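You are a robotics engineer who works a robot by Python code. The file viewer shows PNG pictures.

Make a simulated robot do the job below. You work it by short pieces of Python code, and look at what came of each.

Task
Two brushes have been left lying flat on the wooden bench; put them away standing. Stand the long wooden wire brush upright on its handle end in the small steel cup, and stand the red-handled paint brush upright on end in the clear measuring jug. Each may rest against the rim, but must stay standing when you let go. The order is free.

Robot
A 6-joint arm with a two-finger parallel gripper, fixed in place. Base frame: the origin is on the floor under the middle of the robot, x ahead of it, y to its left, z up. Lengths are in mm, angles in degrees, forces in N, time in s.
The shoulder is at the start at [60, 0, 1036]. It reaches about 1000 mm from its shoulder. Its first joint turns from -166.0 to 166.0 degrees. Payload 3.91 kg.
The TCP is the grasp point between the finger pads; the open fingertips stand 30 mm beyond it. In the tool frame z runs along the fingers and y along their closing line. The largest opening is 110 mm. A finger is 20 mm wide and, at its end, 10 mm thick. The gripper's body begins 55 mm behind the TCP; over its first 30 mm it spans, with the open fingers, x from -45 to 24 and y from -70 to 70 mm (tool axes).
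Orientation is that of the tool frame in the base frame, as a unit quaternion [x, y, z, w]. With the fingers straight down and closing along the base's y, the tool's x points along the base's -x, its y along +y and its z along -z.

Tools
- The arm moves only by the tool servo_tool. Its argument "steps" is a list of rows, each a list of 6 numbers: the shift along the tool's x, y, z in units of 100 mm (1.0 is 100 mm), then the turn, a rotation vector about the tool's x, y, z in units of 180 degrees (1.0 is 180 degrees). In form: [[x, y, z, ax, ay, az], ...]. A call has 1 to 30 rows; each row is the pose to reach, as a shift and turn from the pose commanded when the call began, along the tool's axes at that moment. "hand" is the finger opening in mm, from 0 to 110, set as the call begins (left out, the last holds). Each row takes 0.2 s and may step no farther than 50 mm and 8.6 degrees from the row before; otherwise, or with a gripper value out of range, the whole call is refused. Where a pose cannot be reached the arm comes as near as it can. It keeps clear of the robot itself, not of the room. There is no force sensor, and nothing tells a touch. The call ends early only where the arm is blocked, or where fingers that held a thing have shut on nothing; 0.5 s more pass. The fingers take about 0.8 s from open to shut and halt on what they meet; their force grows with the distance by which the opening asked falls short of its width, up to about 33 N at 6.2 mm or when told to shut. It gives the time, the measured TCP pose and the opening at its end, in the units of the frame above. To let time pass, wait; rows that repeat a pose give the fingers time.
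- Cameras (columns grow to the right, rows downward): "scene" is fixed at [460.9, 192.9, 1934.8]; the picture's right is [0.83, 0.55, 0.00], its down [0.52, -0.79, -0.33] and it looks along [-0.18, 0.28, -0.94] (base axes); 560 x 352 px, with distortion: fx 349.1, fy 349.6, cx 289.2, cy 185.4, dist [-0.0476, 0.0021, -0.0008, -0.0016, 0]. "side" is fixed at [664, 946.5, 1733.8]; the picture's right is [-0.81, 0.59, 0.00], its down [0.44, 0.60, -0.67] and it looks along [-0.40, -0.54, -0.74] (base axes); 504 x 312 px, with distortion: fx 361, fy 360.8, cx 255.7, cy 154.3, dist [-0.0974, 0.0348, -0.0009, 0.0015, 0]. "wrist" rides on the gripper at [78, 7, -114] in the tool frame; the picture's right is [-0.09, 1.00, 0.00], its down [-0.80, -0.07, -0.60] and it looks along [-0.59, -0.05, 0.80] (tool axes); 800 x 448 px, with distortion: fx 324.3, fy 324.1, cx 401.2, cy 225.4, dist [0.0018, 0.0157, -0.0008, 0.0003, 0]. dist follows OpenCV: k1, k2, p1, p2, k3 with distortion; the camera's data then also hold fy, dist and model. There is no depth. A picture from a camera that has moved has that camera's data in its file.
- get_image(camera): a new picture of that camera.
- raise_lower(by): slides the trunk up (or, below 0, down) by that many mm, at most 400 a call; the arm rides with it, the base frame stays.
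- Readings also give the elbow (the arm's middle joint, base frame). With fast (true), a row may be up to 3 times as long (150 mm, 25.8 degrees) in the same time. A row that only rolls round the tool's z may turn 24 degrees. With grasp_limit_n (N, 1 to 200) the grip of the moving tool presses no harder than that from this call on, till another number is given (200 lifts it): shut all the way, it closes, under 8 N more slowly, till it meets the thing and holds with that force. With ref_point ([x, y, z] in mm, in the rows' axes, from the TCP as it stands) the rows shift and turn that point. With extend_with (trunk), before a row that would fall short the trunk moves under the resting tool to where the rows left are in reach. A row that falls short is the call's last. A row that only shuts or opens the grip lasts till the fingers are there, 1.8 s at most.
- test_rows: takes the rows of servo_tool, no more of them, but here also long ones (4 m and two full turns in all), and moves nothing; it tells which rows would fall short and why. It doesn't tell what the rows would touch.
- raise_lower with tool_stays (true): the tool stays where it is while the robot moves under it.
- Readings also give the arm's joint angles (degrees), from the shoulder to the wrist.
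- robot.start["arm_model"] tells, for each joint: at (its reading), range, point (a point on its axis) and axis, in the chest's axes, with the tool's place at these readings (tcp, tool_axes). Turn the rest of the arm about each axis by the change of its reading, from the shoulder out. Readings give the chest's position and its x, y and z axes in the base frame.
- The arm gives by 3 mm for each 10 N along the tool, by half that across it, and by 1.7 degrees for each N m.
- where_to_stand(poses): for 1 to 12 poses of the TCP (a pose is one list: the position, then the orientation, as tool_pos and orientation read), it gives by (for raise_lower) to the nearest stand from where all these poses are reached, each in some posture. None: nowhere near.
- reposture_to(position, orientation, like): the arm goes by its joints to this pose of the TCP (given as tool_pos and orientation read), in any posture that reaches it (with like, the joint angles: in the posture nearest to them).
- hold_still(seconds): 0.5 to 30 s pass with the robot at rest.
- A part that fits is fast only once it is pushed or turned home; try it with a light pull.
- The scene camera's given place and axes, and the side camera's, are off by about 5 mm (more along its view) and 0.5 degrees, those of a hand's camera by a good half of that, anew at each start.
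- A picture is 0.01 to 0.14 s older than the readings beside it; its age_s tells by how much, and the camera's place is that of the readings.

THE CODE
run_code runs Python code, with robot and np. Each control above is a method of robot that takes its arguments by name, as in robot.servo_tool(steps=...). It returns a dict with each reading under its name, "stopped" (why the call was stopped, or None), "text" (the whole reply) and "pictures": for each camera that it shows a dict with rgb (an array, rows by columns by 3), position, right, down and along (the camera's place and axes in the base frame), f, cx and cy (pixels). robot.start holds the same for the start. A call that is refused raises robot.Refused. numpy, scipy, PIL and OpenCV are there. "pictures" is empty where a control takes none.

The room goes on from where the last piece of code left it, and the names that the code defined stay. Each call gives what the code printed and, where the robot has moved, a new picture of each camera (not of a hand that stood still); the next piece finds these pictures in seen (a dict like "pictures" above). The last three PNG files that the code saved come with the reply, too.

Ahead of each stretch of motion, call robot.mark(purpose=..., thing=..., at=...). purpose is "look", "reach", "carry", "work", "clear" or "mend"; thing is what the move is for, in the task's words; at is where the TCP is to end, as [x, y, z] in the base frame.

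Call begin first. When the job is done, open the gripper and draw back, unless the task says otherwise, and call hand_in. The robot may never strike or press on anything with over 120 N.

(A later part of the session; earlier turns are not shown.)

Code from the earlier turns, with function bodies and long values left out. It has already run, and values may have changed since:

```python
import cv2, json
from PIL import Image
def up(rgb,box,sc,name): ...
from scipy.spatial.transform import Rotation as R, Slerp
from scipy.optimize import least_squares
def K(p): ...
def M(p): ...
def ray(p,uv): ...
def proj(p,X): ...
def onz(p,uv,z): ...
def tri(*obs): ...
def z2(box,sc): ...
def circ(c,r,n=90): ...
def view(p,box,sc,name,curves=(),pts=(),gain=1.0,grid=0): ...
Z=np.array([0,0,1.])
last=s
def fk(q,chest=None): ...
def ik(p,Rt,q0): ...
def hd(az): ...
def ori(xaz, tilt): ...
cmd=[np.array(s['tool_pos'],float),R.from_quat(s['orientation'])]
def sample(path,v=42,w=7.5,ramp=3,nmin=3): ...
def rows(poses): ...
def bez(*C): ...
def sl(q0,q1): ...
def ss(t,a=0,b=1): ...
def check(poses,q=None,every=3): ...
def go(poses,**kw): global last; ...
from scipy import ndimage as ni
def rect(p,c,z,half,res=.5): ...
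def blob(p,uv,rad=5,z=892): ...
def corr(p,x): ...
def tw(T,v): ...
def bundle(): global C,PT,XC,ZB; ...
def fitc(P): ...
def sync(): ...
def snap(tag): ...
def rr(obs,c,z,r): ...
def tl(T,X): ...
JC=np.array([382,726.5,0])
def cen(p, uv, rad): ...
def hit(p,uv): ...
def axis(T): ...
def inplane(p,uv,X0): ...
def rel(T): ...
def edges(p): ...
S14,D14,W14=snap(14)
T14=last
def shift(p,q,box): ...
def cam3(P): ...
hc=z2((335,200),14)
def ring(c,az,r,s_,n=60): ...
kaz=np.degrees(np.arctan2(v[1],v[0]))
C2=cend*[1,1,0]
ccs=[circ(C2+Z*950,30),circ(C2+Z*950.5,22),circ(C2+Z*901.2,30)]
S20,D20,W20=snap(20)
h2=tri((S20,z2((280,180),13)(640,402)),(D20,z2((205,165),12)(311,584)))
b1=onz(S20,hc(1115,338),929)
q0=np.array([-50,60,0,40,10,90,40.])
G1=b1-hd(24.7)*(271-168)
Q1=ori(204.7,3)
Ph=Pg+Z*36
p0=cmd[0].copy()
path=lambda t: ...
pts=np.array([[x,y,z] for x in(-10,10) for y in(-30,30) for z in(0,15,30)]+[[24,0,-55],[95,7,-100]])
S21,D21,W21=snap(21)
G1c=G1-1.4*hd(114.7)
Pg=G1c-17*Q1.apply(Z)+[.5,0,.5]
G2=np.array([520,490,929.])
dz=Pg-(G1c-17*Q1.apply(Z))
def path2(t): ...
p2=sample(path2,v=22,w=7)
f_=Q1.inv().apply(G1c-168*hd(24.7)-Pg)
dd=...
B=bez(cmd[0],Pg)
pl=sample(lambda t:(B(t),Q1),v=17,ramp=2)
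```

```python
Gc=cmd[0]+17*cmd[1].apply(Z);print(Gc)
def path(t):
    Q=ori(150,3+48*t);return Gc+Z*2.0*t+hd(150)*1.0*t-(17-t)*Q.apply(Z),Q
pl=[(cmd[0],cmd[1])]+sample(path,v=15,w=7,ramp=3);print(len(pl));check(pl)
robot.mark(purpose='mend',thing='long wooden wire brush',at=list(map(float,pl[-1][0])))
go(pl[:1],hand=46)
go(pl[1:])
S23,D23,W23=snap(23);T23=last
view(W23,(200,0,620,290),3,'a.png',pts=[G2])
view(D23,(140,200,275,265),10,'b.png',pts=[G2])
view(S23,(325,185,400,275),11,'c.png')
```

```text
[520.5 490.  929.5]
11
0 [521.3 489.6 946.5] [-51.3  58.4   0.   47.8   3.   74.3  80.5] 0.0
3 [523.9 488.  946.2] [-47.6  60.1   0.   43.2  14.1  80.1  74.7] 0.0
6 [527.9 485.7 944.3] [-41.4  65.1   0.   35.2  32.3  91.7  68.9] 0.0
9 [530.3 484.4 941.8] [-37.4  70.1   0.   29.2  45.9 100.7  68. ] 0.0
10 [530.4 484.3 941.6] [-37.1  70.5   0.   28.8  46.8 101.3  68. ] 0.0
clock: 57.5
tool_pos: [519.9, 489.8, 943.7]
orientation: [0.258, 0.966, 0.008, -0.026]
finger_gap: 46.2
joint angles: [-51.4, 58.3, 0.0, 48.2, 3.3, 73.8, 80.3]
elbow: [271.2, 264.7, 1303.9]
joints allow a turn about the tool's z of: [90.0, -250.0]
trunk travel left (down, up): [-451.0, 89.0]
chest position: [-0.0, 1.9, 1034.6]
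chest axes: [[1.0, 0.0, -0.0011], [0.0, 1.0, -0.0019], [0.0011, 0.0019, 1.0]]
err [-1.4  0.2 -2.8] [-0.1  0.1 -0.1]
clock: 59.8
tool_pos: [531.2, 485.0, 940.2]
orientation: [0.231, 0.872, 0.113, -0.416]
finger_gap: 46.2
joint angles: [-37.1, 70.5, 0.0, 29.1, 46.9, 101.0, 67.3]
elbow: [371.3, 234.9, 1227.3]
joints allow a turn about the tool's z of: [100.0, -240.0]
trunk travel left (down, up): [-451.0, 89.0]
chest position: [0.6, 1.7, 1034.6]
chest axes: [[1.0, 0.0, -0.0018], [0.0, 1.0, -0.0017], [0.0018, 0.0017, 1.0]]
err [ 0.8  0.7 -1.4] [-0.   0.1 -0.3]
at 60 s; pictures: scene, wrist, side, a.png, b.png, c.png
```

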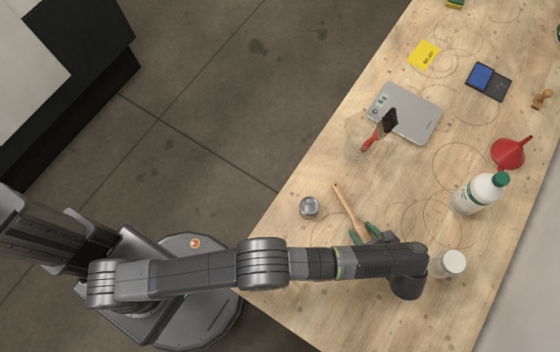

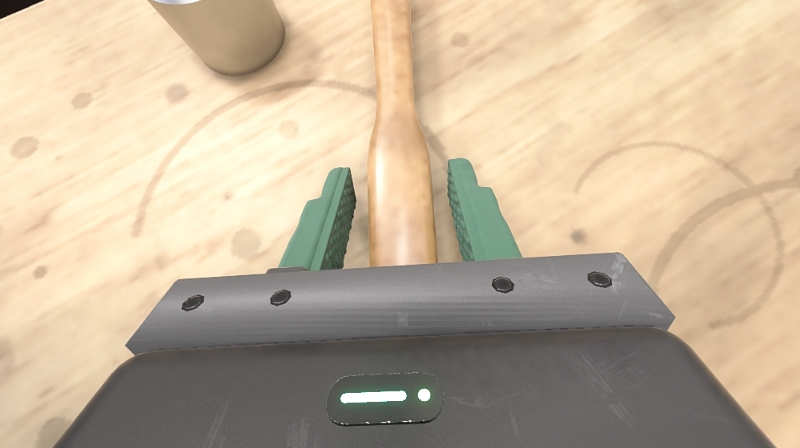

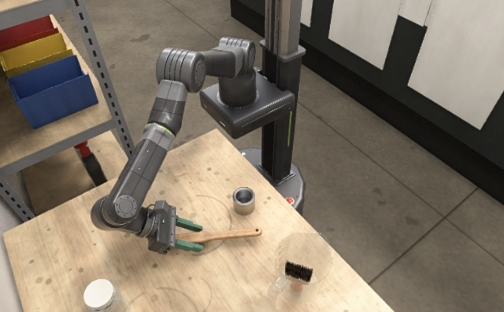

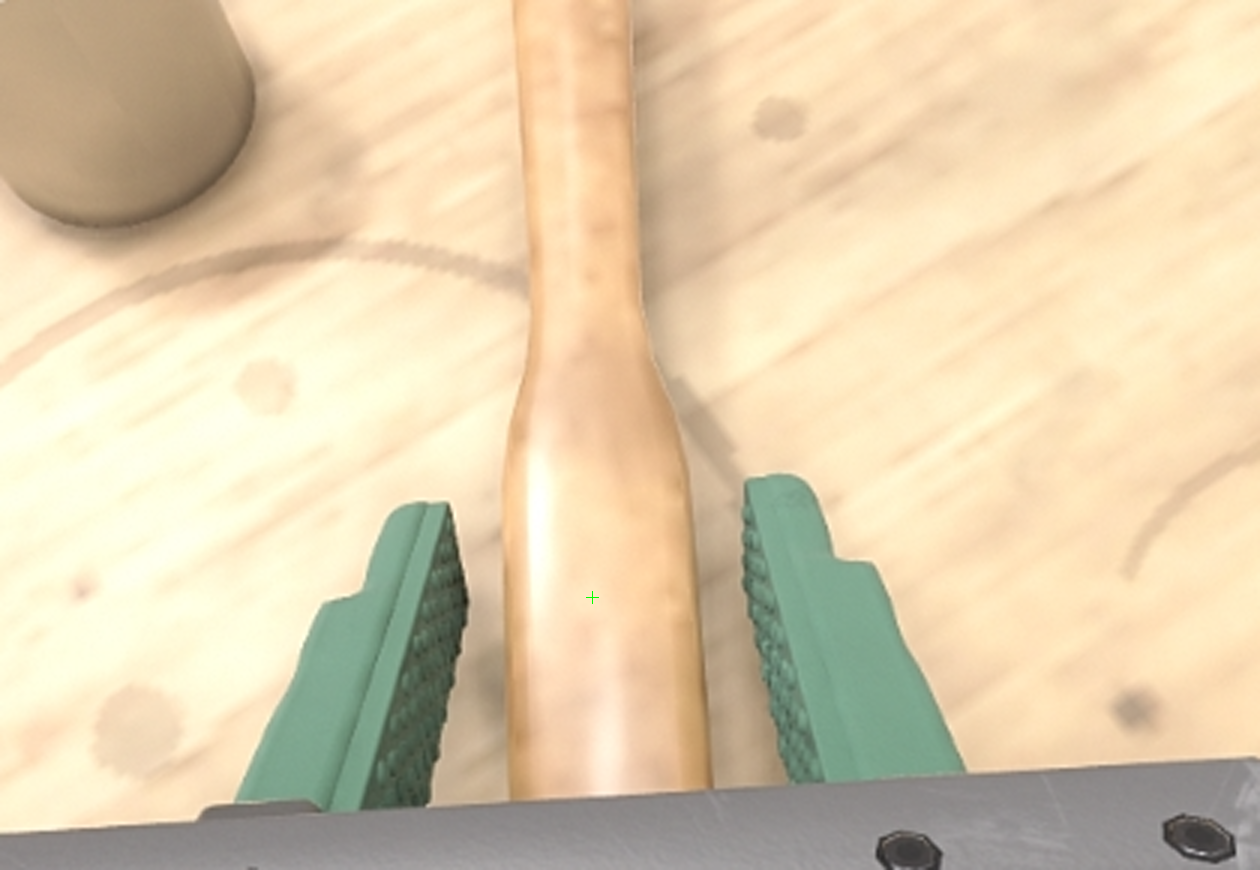

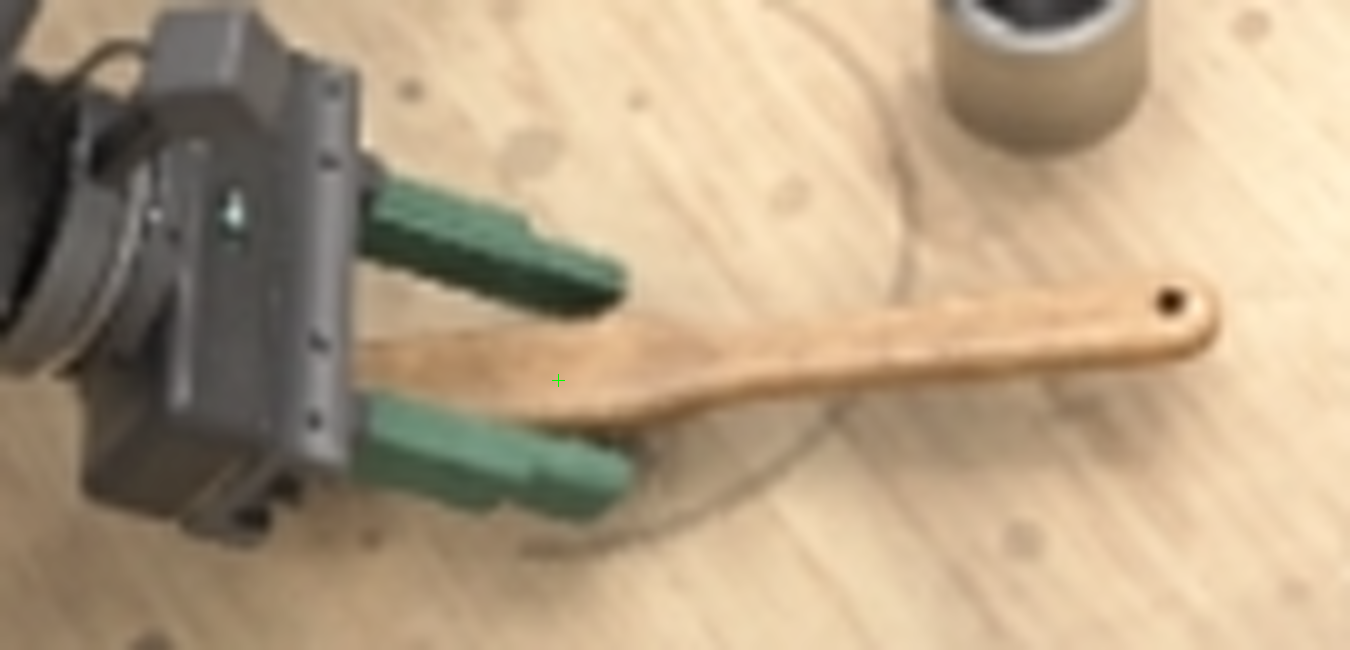

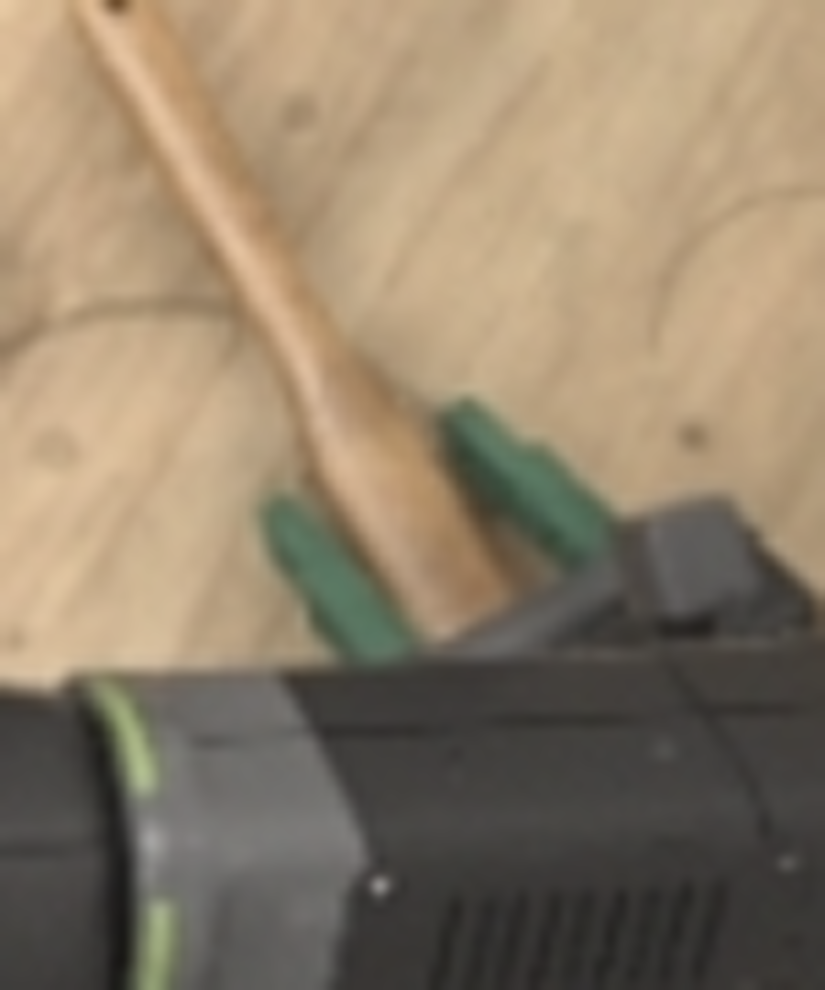

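```python
go([(cmd[0],cmd[1])],hand=0)
assert 27<last['finger_gap']<33
S24,D24,W24=snap(24);T24=last
h3=tri((S23,z2((325,185),11)(116,2)),(D23,z2((140,200),10)(1171,301)));print(h3)
foot=h3[0]+hd(150)*13.5;foot[2]=932
ft=(tl(T23,foot)+tl(T24,foot))/2;print(ft);ft[1]=0
ut=R.from_quat(T24['orientation']).inv().apply(-hd(150));ut[1]=0
CC=C2.copy();PHI=21;H=hd(PHI);Lt=hd(PHI+90)
Q1=ori(180+PHI,-44);P1_=CC-2*H+Z*974-Q1.apply(ft);print(P1_)
p0=cmd[0].copy();B=bez(p0,p0+[0,0,110],[450,470,1190],P1_)
path=lambda t:(B(t),ori(150+(180+PHI-150)*ss(t,.05,.95),51-95*ss(t,.04,.98)))
pl=sample(path,v=34,w=7);print(len(pl))
q=np.array(last['joint angles']);qs=[]
for p,Q in pl:
    q,e=ik(p,Q,q);qs.append(q);f=p+Q.apply(ft);d=np.linalg.norm((f-CC)[:2]);print(q,f,round(d));assert f[2]>966 or d>70
print(robot.test_rows(steps=rows(pl))['text'])
```

```text
clock: 61.1
tool_pos: [530.9, 484.6, 940.2]
orientation: [0.232, 0.872, 0.113, -0.416]
finger_gap: 29.5
joint angles: [-37.1, 70.5, 0.0, 29.2, 46.9, 101.1, 67.4]
elbow: [371.3, 234.9, 1227.3]
joints allow a turn about the tool's z of: [100.0, -240.0]
trunk travel left (down, up): [-451.0, 89.0]
chest position: [3.3, 2.2, 1035.5]
chest axes: [[1.0, 0.0, -0.0017], [0.0, 1.0, -0.0017], [0.0017, 0.0017, 1.0]]
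err [ 0.5  0.3 -1.4] [-0.1  0.1 -0.2]
(array([386.1, 568.7, 941.8]), array([0.1, 0.1]))
[107.3   0.6 145.9]
[ 331.4  458.1 1153.5]
20
[-37.2  69.6   0.   29.7  46.9 101.3  68.1] [373.6 574.7 941. ] 109
[-37.4  68.    0.   29.7  46.6 102.2  69.2] [372.  574.  958.5] 108
[-38.8  64.9   0.   29.7  42.8 103.4  69.9] [364.7 566.4 974.8] 99
[-40.8  62.1   0.   30.   37.  104.1  69.1] [356.7 554.4 979.8] 87
[-42.9  59.5   0.   30.9  31.1 104.   67.6] [351.3 541.7 979.7] 74
[-45.1  57.    0.   32.5  25.2 102.9  65.5] [348.2 528.8 977.5] 62
[-47.3  54.4   0.   34.9  19.4 101.1  63.4] [347.5 516.1 974.5] 49
[-49.6  51.6   0.   37.9  13.8  98.3  61.2] [349.  504.  971.3] 37
[-51.8  48.7   0.   41.6   8.3  94.8  59.3] [352.3 492.8 968.4] 26
[-54.1  45.7   0.   45.8   3.   90.5  57.9] [357.3 483.  966. ] 16
[-56.4  42.5   0.   50.5  -2.1  85.6  56.9] [363.6 474.7 964.5] 11
Traceback (most recent call last):
  File "code46", line 16, in <module>
    q,e=ik(p,Q,q);qs.append(q);f=p+Q.apply(ft);d=np.linalg.norm((f-CC)[:2]);print(q,f,round(d));assert f[2]>966 or d>70
                                                                                                       ^^^^^^^^^^^^^^^^
AssertionError
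at 61 s; pictures: scene, wrist, side
```

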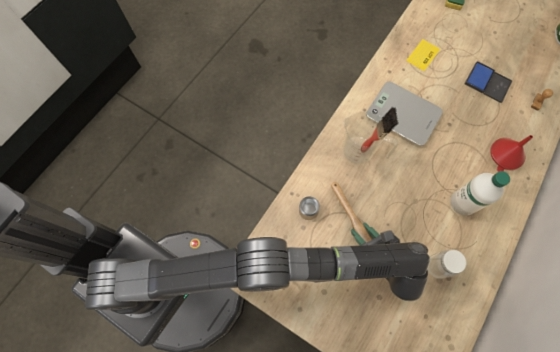

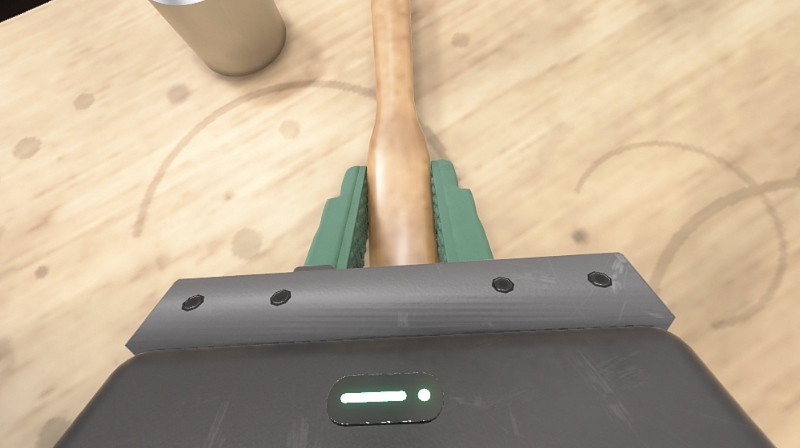

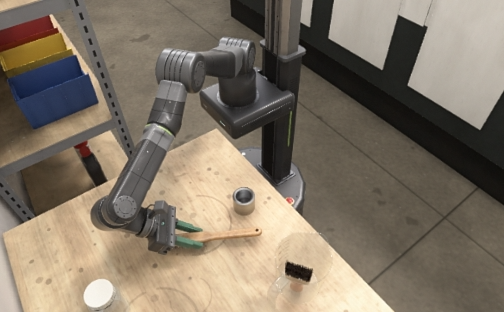

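```python
f0=cmd[0]+cmd[1].apply(ft);f1=CC-2*H+Z*974
def path(t):
    Q=ori(150+(180+PHI-150)*ss(t,.03,.98),51-95*ss(t,.03,1));f=f0+(f1-f0)*ss(t,.05,.9)
    f[2]=f0[2]+52*(1-(1-min(t/.3,1))**2)+(f1[2]-f0[2]-52)*ss(t,.6,1);return f-Q.apply(ft),Q
pl=sample(path,v=34,w=7);print(len(pl))
q=np.array(last['joint angles'])
for p,Q in pl:
    q,e=ik(p,Q,q);f=p+Q.apply(ft);d=np.linalg.norm((f-CC)[:2]);print(q,p,f,round(d));assert (f[2]>970 or d>70) and q[5]<112 and q[3]>10 and e<.1
robot.mark(purpose='carry',thing='long wooden wire brush',at=list(map(float,pl[-1][0])))
go(pl)
S25,D25,W25=snap(25);T25=last
ccs=[circ(CC+Z*950,30),circ(CC+Z*950.5,22)]
view(W25,(200,0,620,290),3,'a.png',[axis(last)])
view(D25,(205,110,285,225),10,'b.png',ccs+[axis(last)],pts=[tw(last,ft)])
view(S25,(285,160,345,225),17,'c.png',ccs+[axis(last)],pts=[tw(last,ft)])
```

```text
20
[-37.2  69.6   0.   29.6  46.9 101.3  68.1] [530.4 484.3 949.1] [373.7 574.8 940.6] 109
[-37.4  68.4   0.   28.9  46.5 102.5  69.3] [530.8 485.  967.3] [373.6 574.4 956.7] 108
[-38.5  66.7   0.   26.5  43.2 104.9  70.7] [532.3 487.1 996.1] [372.8 570.  973.5] 104
[-40.3  65.1   0.   23.8  38.  107.1  70.9] [ 532.4  490.  1022.9] [371.5 562.5 982.2] 96
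[-42.3  63.7   0.   22.3  32.5 108.3  69.9] [ 530.1  493.2 1043.3] [370.1 554.7 985. ] 88
[-44.5  62.    0.   22.   26.9 108.4  68.1] [ 525.5  496.6 1060.4] [368.6 547.  985.1] 81
[-46.8  59.9   0.   23.1  21.3 107.5  66. ] [ 518.5  499.8 1076.7] [367.2 539.2 985.1] 73
[-49.2  57.4   0.   25.5  15.7 105.4  63.7] [ 509.2  502.6 1092. ] [365.8 531.5 985.1] 65
[-51.7  54.3   0.   29.1  10.3 102.3  61.6] [ 497.7  504.6 1106.3] [364.4 523.8 985.1] 57
[-54.3  50.9   0.   33.9   5.1  98.2  59.9] [ 484.3  505.6 1119.3] [363.  516.2 985.1] 49
[-57.   47.2   0.   39.5   0.   93.4  58.8] [ 469.2  505.4 1130.9] [361.7 508.8 985.1] 42
[-59.7  43.3   0.   45.7  -4.9  88.   58.4] [ 452.5  503.6 1141. ] [360.3 501.5 985.1] 34
[-62.6  39.3   0.   52.5  -9.9  82.2  58.9] [ 434.7  500.3 1149.5] [359.  494.3 985.1] 27
[-65.4  35.3   0.   59.8 -15.2  76.   60.3] [ 416.1  495.3 1155.7] [357.8 487.5 984.4] 20
[-68.3  31.3   0.   67.4 -20.8  69.6  62.8] [ 396.9  488.6 1159.6] [356.6 480.9 983.2] 13
[-71.1  27.6   0.   75.3 -27.3  63.2  66.7] [ 377.7  480.4 1161. ] [355.5 474.9 981.3] 7
[-73.8  24.1   0.   83.5 -35.   56.9  72.3] [ 358.7  471.  1160. ] [354.6 469.8 978.9] 3
[-75.8  21.6   0.   90.3 -42.7  52.1  78.7] [ 343.4  463.2 1157.2] [354.1 466.9 976.5] 2
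[-76.9  20.4   0.   94.2 -48.2  49.5  83.4] [ 334.5  459.4 1154.6] [354.  466.7 974.7] 2
[-77.3  20.1   0.   95.5 -50.2  48.8  85.4] [ 331.4  458.1 1153.5] [354.  466.7 974. ] 2
clock: 66.1
tool_pos: [331.9, 457.9, 1153.4]
orientation: [-0.17, 0.912, 0.068, 0.366]
finger_gap: 29.5
joint angles: [-76.6, 20.3, 0.0, 95.2, -49.8, 48.3, 84.6]
elbow: [82.9, 97.6, 1458.2]
joints allow a turn about the tool's z of: [80.0, -250.0]
trunk travel left (down, up): [-451.0, 89.0]
chest position: [-1.2, 1.6, 1036.6]
chest axes: [[1.0, 0.0, 0.0], [0.0, 1.0, -0.0013], [0.0, 0.0013, 1.0]]
err [ 0.5 -0.2 -0.1] [-0.1  0.3 -0.1]
at 66 s; pictures: scene, wrist, side, a.png, b.png, c.png
```

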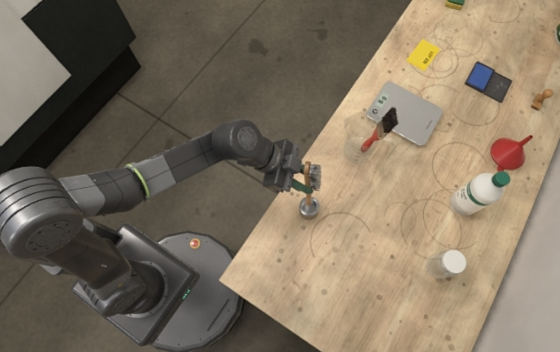

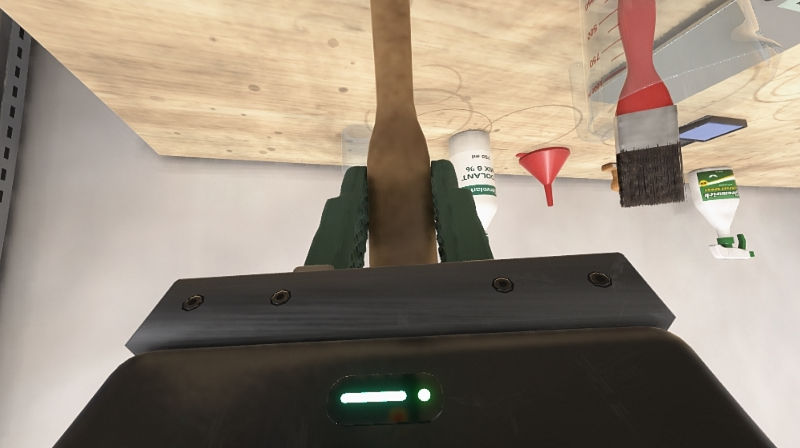

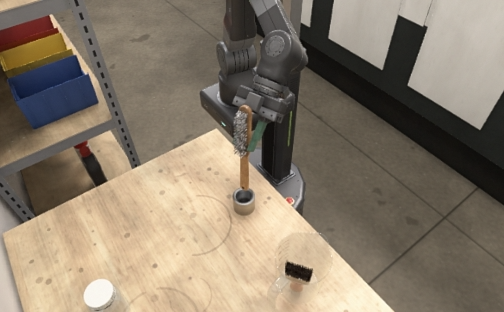

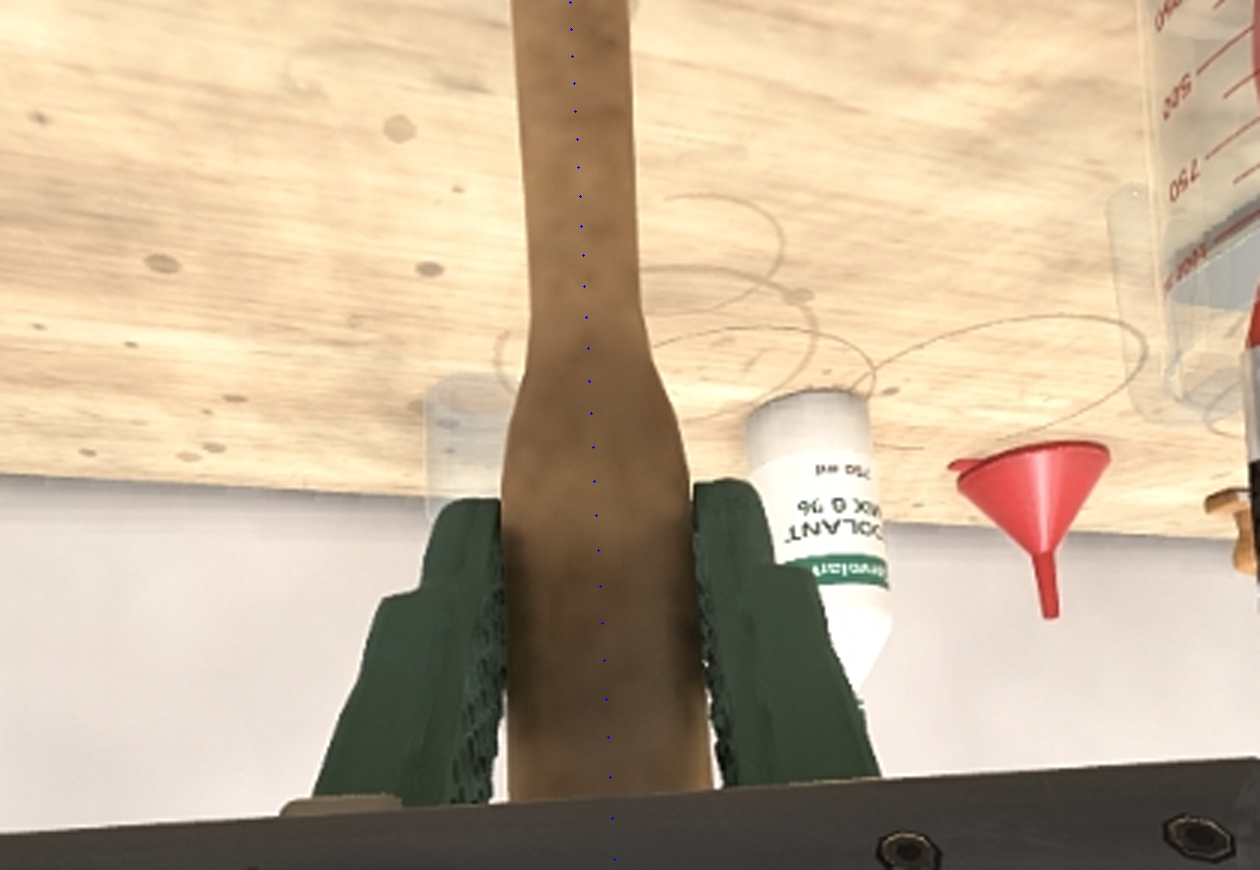

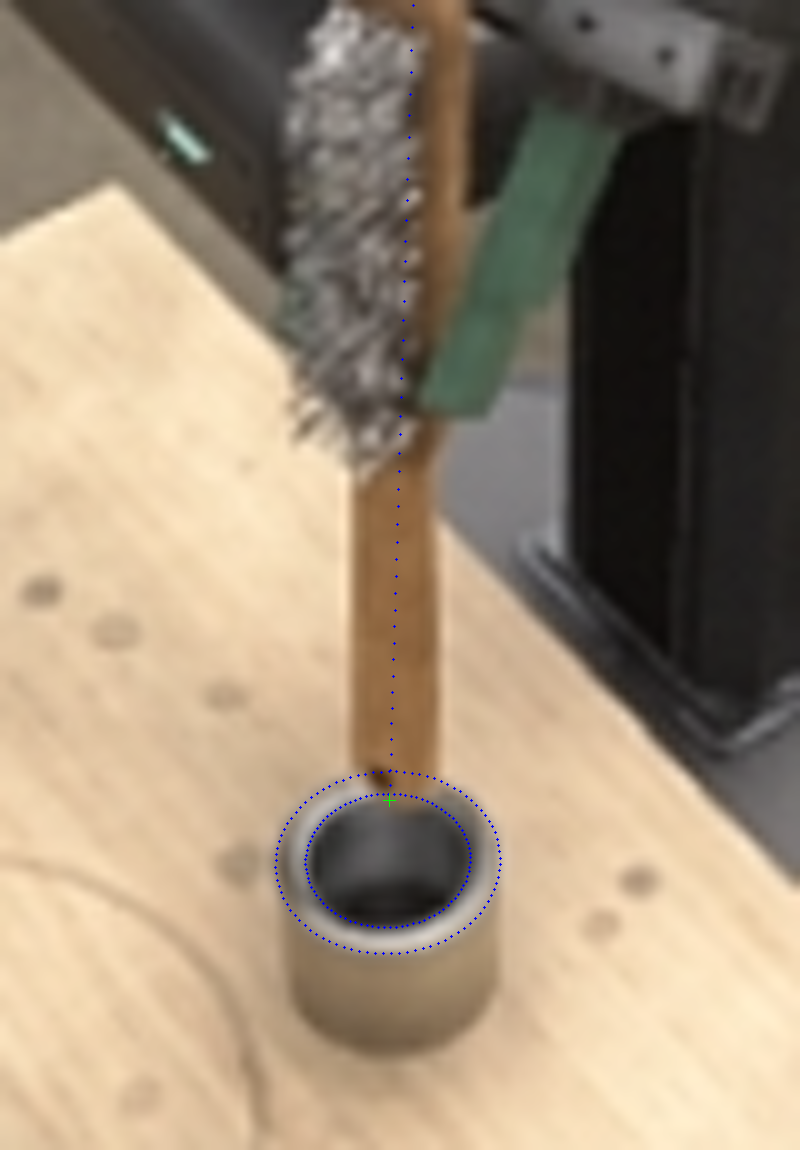

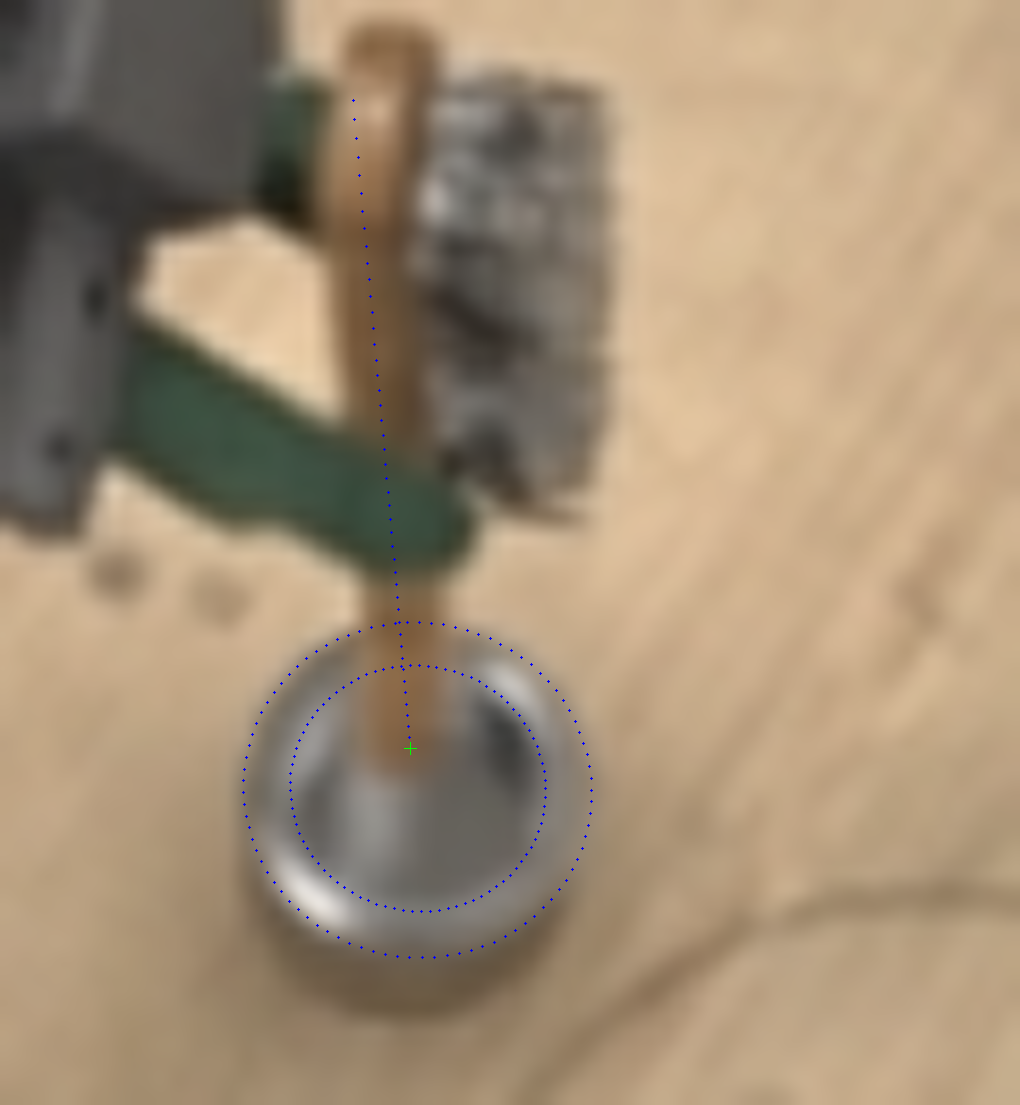

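```python
print(rel(T25))
f0=cmd[0]+cmd[1].apply(ft);f1=CC-16.5*H-0.2*Lt+Z*910.5;Bf=bez(f0,CC-3*H+Z*930,CC-5*H+Z*912,f1)
def path(t):
    Q=ori(180+PHI,-44+1.5*ss(t,0,.6));return Bf(t)-Q.apply(ft),Q
pl=sample(path,v=11,ramp=7);print(len(pl),[np.round([(p+Q.apply(ft)-CC)@H,(p+Q.apply(ft))[2]],1).tolist() for p,Q in pl])
robot.mark(purpose='carry',thing='long wooden wire brush',at=list(map(float,pl[-1][0])))
go(pl,grasp_limit_n=4)
S26,D26,W26=snap(26);T26=last
print(rel(T26))
def edges(p):
    g=p['rgb'].astype(float).sum(2);out=[]
    for v in(5,30,60,90,125,135,145,255):
        row=g[v-2:v+3].mean(0);d=np.gradient(row)
        i=360+d[360:385].argmin();j=400+d[400:442].argmax()
        f=lambda i:i+.5*(d[i-1]-d[i+1])/(d[i-1]-2*d[i]+d[i+1])
        out.append((f(i),f(j)))
    return np.array(out).T
with np.printoptions(precision=2): print(edges(W26)-edges(W25))
print('cup',shift(D25,D26,(231,205,257,218)))
view(W26,(200,0,620,290),3,'a.png',[axis(last)])
view(D26,(210,120,290,225),10,'b.png',ccs+[axis(last)],pts=[tw(last,ft)])
view(S26,(280,165,340,225),17,'c.png',ccs+[axis(last)],pts=[tw(last,ft)])
```

```text
[ -2.5  -0.4 973.8]
13 [[-2.0, 972.9], [-2.1, 970.3], [-2.2, 966.1], [-2.4, 960.3], [-2.7, 952.9], [-3.2, 943.9], [-4.1, 933.7], [-5.6, 925.1], [-7.6, 918.3], [-10.5, 913.7], [-13.5, 911.4], [-15.7, 910.6], [-16.5, 910.5]]
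clock: 68.9
tool_pos: [323.0, 454.2, 1090.3]
orientation: [-0.169, 0.917, 0.067, 0.356]
finger_gap: 29.7
joint angles: [-76.4, 24.0, 0.0, 102.0, -56.3, 41.8, 95.1]
elbow: [91.1, 123.9, 1448.6]
joints allow a turn about the tool's z of: [70.0, -260.0]
trunk travel left (down, up): [-451.0, 89.0]
chest position: [-1.2, 1.7, 1036.6]
chest axes: [[1.0, 0.0, 0.0], [0.0, 1.0, -0.0013], [0.0, 0.0013, 1.0]]
err [ 0.6 -0.2 -0.3] [-0.1  0.   0.1]
[-16.1  -0.2 910.2]
[[ 1.69  0.33  0.18  0.13  0.43  0.37  0.18 -0.06]
 [16.74 -0.66 -0.6  -0.44 -0.66 -0.67 -0.43  0.31]]
cup [0.119, -0.017]
at 69 s; pictures: scene, wrist, side, a.png, b.png, c.png
```

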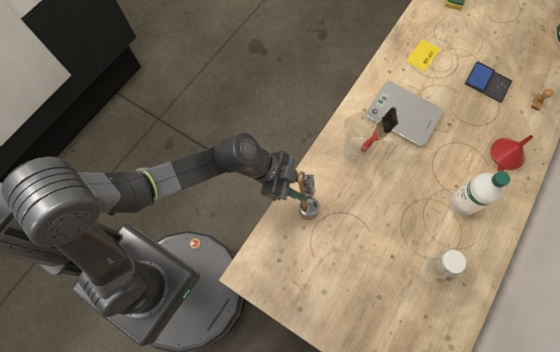

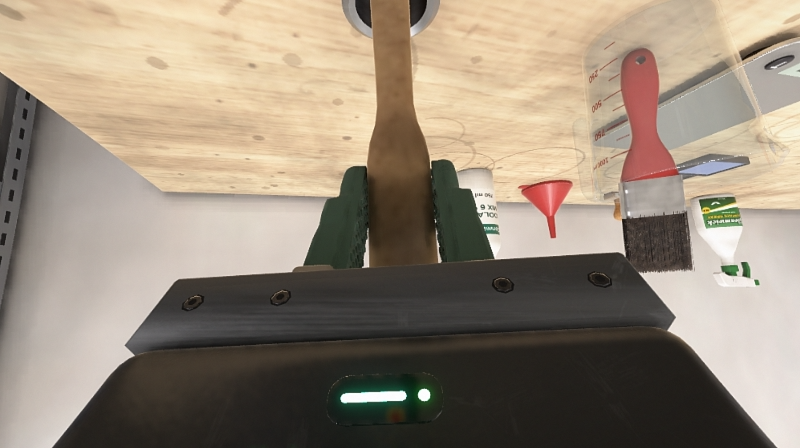

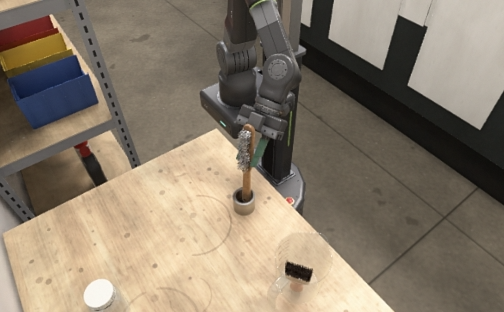

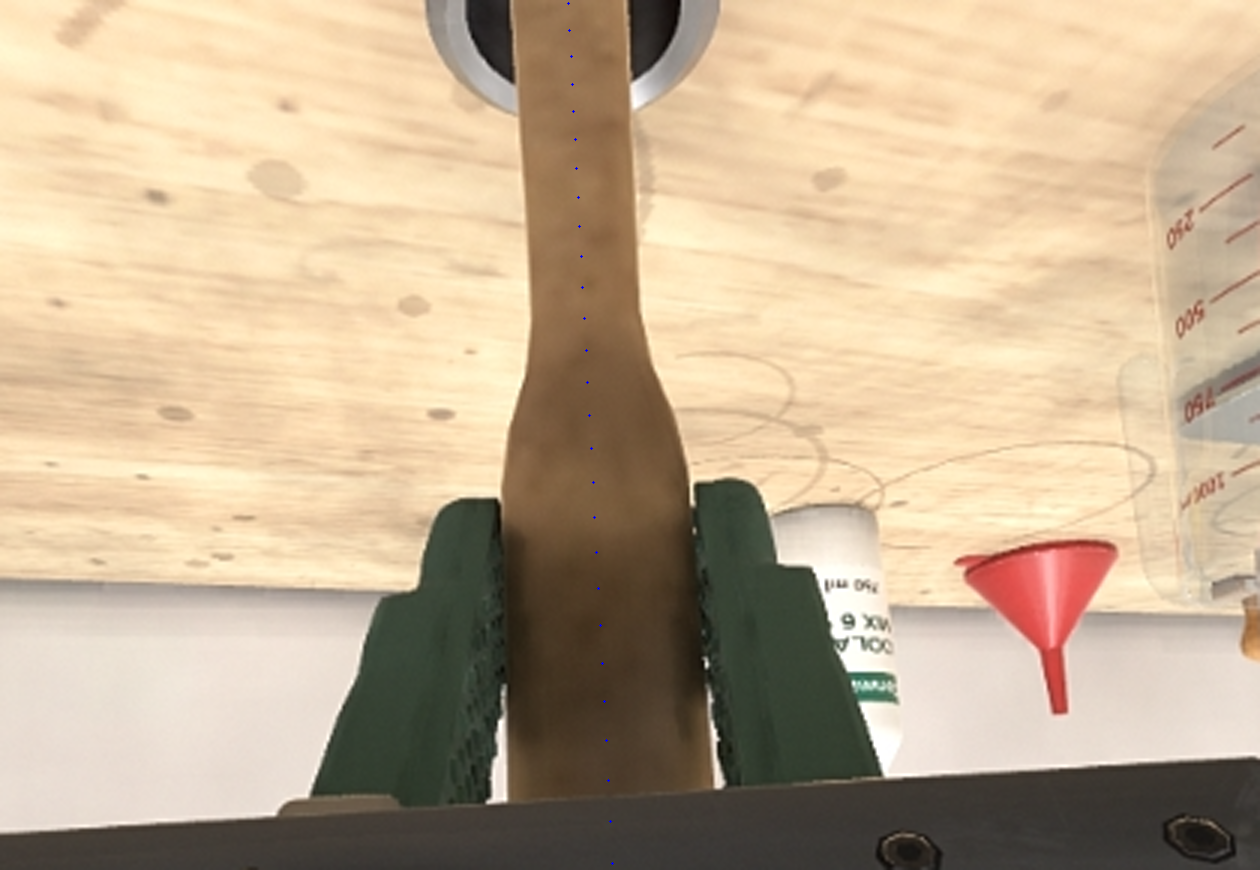

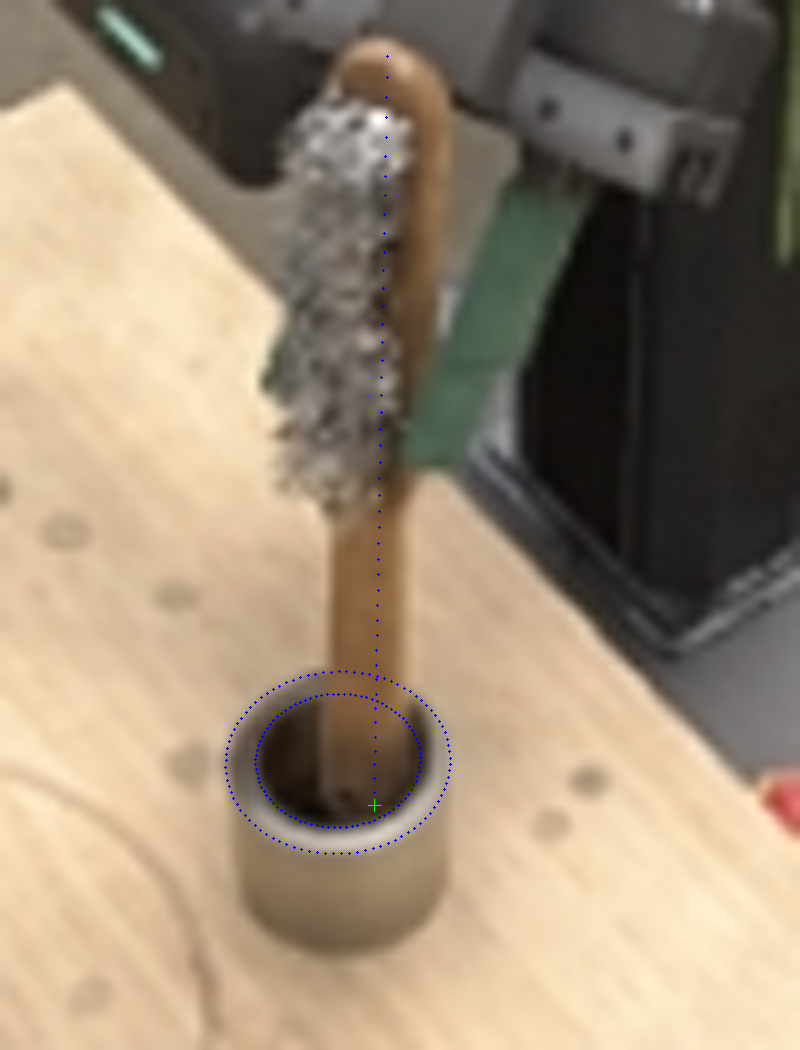

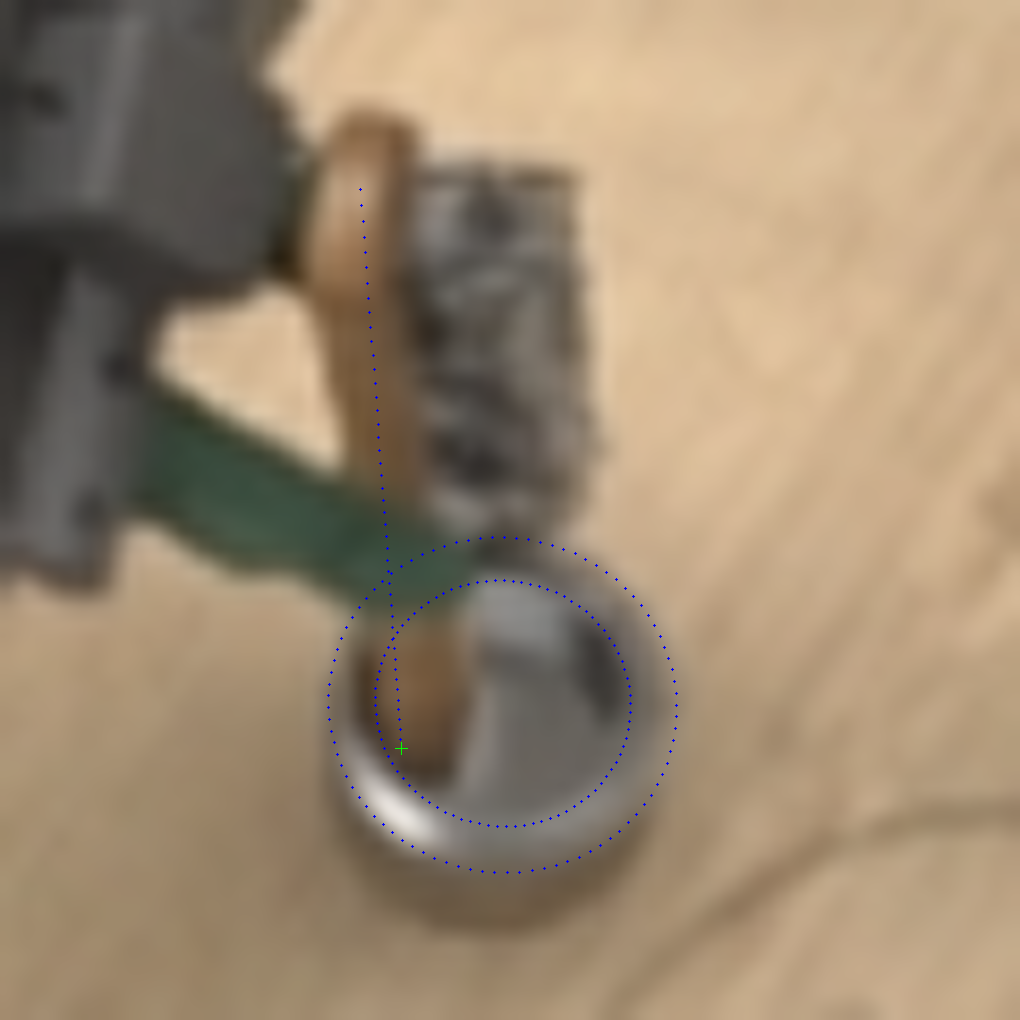

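```python
Pn=cmd[0]-1.0*H-4.6*Z;p0=cmd[0].copy()
robot.mark(purpose='carry',thing='long wooden wire brush',at=list(map(float,Pn)))
go([(p0-H*h_-Z*z_,cmd[1]) for h_,z_ in[(.6,1),(1,2.5),(1,3.8),(1,4.6)]])
S27,D27,W27=snap(27);T27=last
print(rel(T27))
with np.printoptions(precision=2): print(edges(W27)-edges(W26))
print('cup',shift(D26,D27,(231,205,257,218)))
def flow(p,q,box):
    x0,y0,x1,y1=box;A=p['rgb'].astype(float).mean(2);B_=q['rgb'].astype(float).mean(2);Y,X=np.mgrid[y0:y1,x0:x1]
    A=ni.gaussian_filter(A,.8);B_=ni.gaussian_filter(B_,.8)
    r=least_squares(lambda x:(ni.map_coordinates(B_,[Y+x[1],X+x[0]],order=1)-A[y0:y1,x0:x1]*x[2]-x[3]).ravel(),[0.1,0.1,1,0],diff_step=1e-2);return np.round(r.x[:2],2).tolist()
print('cup in wrist',flow(W26,W27,(340,3,370,42)),flow(W26,W27,(414,3,444,42)))
Image.fromarray(np.hstack([cv2.resize(p['rgb'][0:200,330:460],None,fx=5,fy=5,interpolation=cv2.INTER_CUBIC) for p in(W26,W27)])).save('a.png')
view(S27,(280,165,340,225),17,'c.png',ccs+[axis(last)],pts=[tw(last,ft)])
```

```text
clock: 69.7
tool_pos: [321.2, 454.0, 1085.4]
orientation: [-0.17, 0.917, 0.068, 0.354]
finger_gap: 29.8
joint angles: [-76.6, 24.2, 0.0, 102.4, -56.8, 41.4, 96.0]
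elbow: [92.2, 124.3, 1450.8]
joints allow a turn about the tool's z of: [70.0, -270.0]
trunk travel left (down, up): [-451.0, 89.0]
chest position: [-1.2, 1.7, 1036.6]
chest axes: [[1.0, 0.0, 0.0], [0.0, 1.0, -0.0014], [0.0, 0.0014, 1.0]]
err [-0.2 -0.  -0.6] [-0.3  0.2  0.1]
[-18.5   0.7 905.2]
[[ 0.54 -9.94  0.46  0.23  0.54  0.44  0.24 -0.2 ]
 [-0.72  7.68 -0.14 -0.07 -0.46 -0.21 -0.12  0.1 ]]
cup [0.012, 0.002]
cup in wrist [-0.43, 8.18] [-0.4, 8.16]
at 70 s; pictures: scene, wrist, side, a.png, c.png
```

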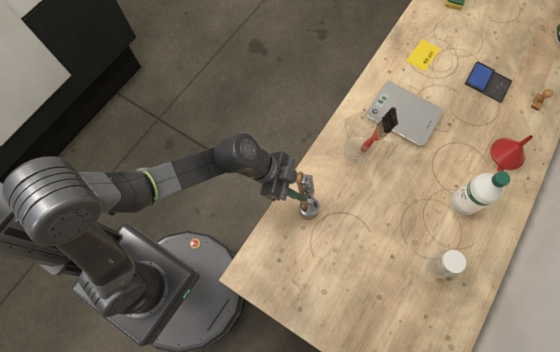

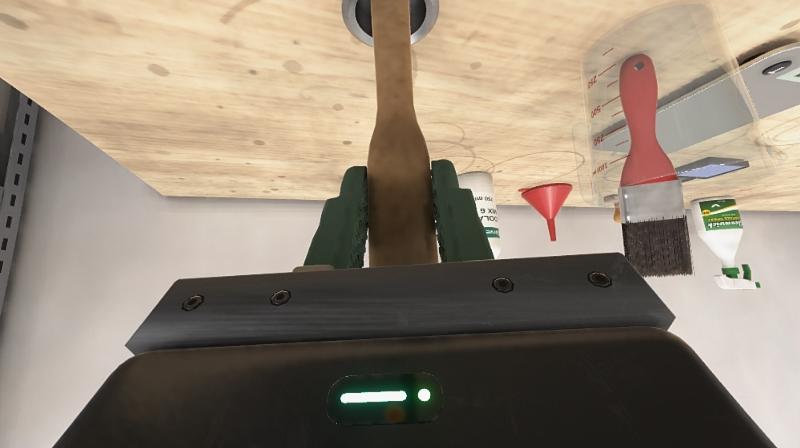

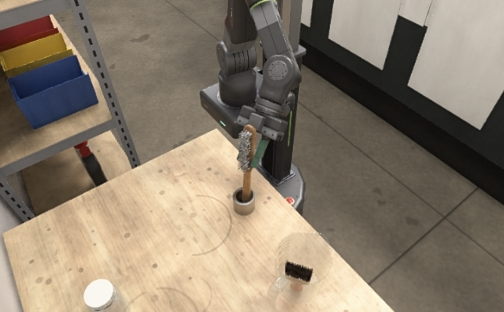

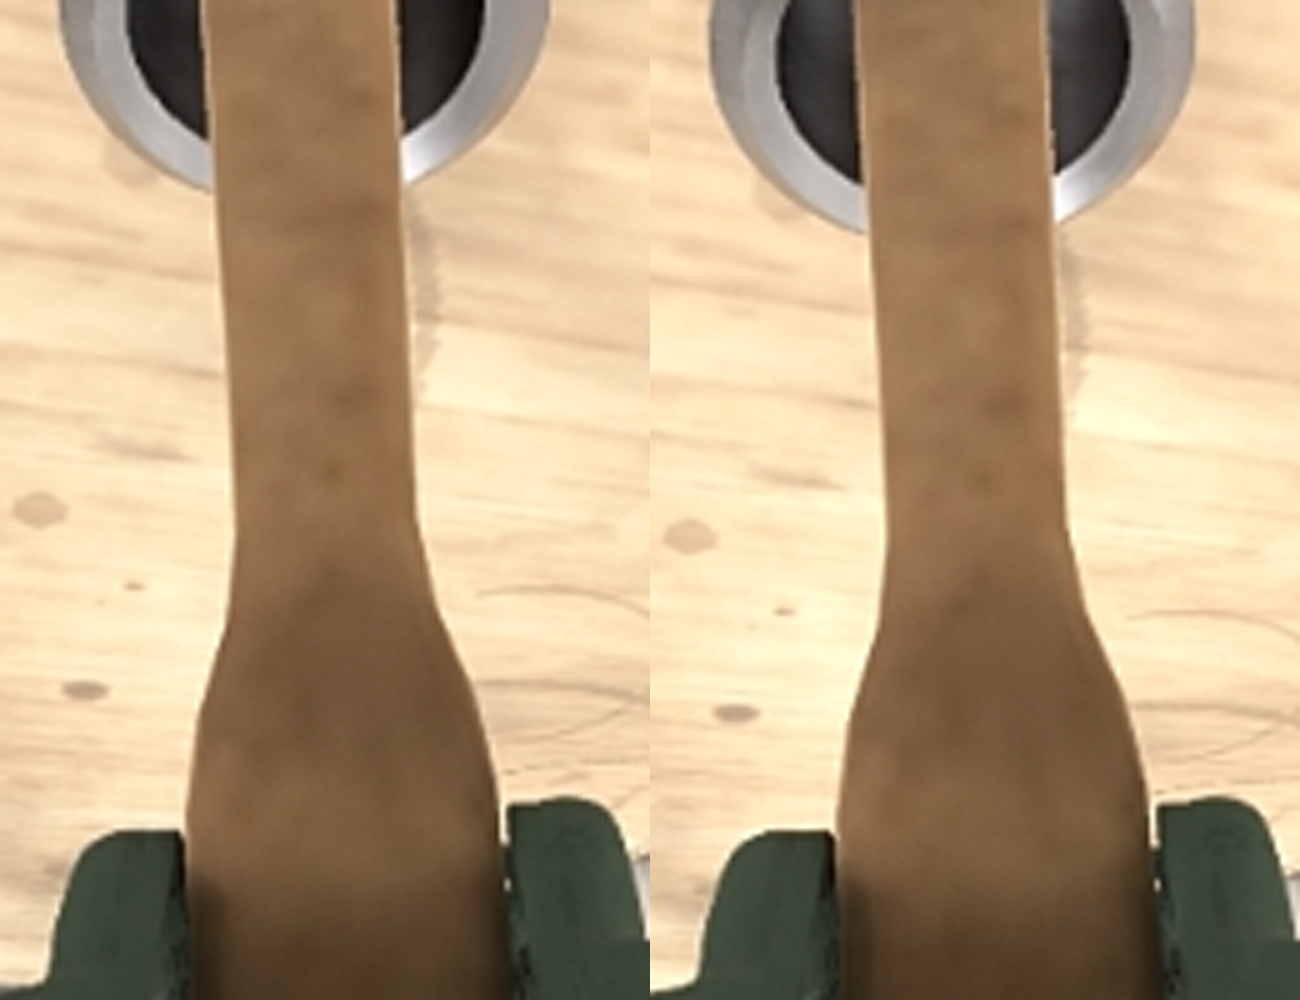

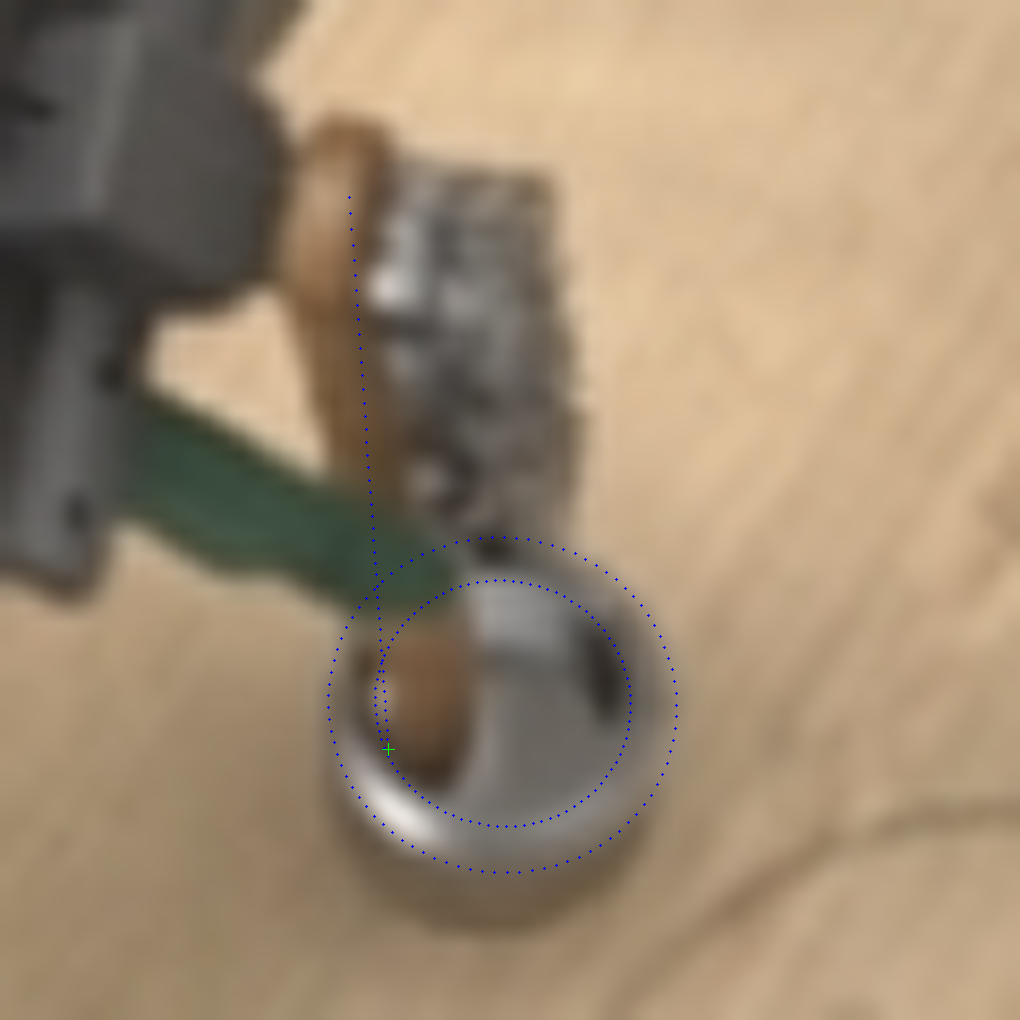

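```python
robot.mark(purpose='clear',thing='long wooden wire brush',at=list(map(float,cmd[0])))
go([(cmd[0],cmd[1])],hand=37)
S28,D28,W28=snap(28);T28=last
with np.printoptions(precision=2): print(edges(W28)-edges(W27))
print('head',shift(S27,S28,(297,170,305,177)),shift(D27,D28,(241,122,257,130)))
Image.fromarray(np.hstack([cv2.resize(p['rgb'][0:270,330,:][:,None] if False else p['rgb'][0:270,330:470],None,fx=4,fy=4,interpolation=cv2.INTER_CUBIC) for p in(W27,W28)])).save('a.png')
view(D28,(210,120,290,225),10,'b.png',ccs)
view(S28,(280,165,340,225),17,'c.png',ccs+[axis(T27)])
```

```text
clock: 70.9
tool_pos: [321.2, 453.9, 1085.3]
orientation: [-0.17, 0.917, 0.066, 0.355]
finger_gap: 35.8
joint angles: [-76.6, 24.3, 0.0, 102.4, -56.7, 41.5, 95.9]
elbow: [90.4, 128.0, 1448.6]
joints allow a turn about the tool's z of: [70.0, -270.0]
trunk travel left (down, up): [-451.0, 89.0]
chest position: [-1.3, 1.6, 1036.6]
chest axes: [[1.0, 0.0, 0.0001], [0.0, 1.0, -0.0013], [-0.0001, 0.0013, 1.0]]
err [-0.2 -0.1 -0.7] [-0.   0.2  0. ]
[[-0.04 -0.31 -0.02 -0.07 -1.85 -1.84 -0.99 -0.49]
 [ 0.65  0.99 -0.35 -0.14  1.51  1.34  0.72 -0.1 ]]
head [-0.314, 0.241] [0.118, 1.072]
at 71 s; pictures: scene, wrist, side, a.png, b.png, c.png
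```

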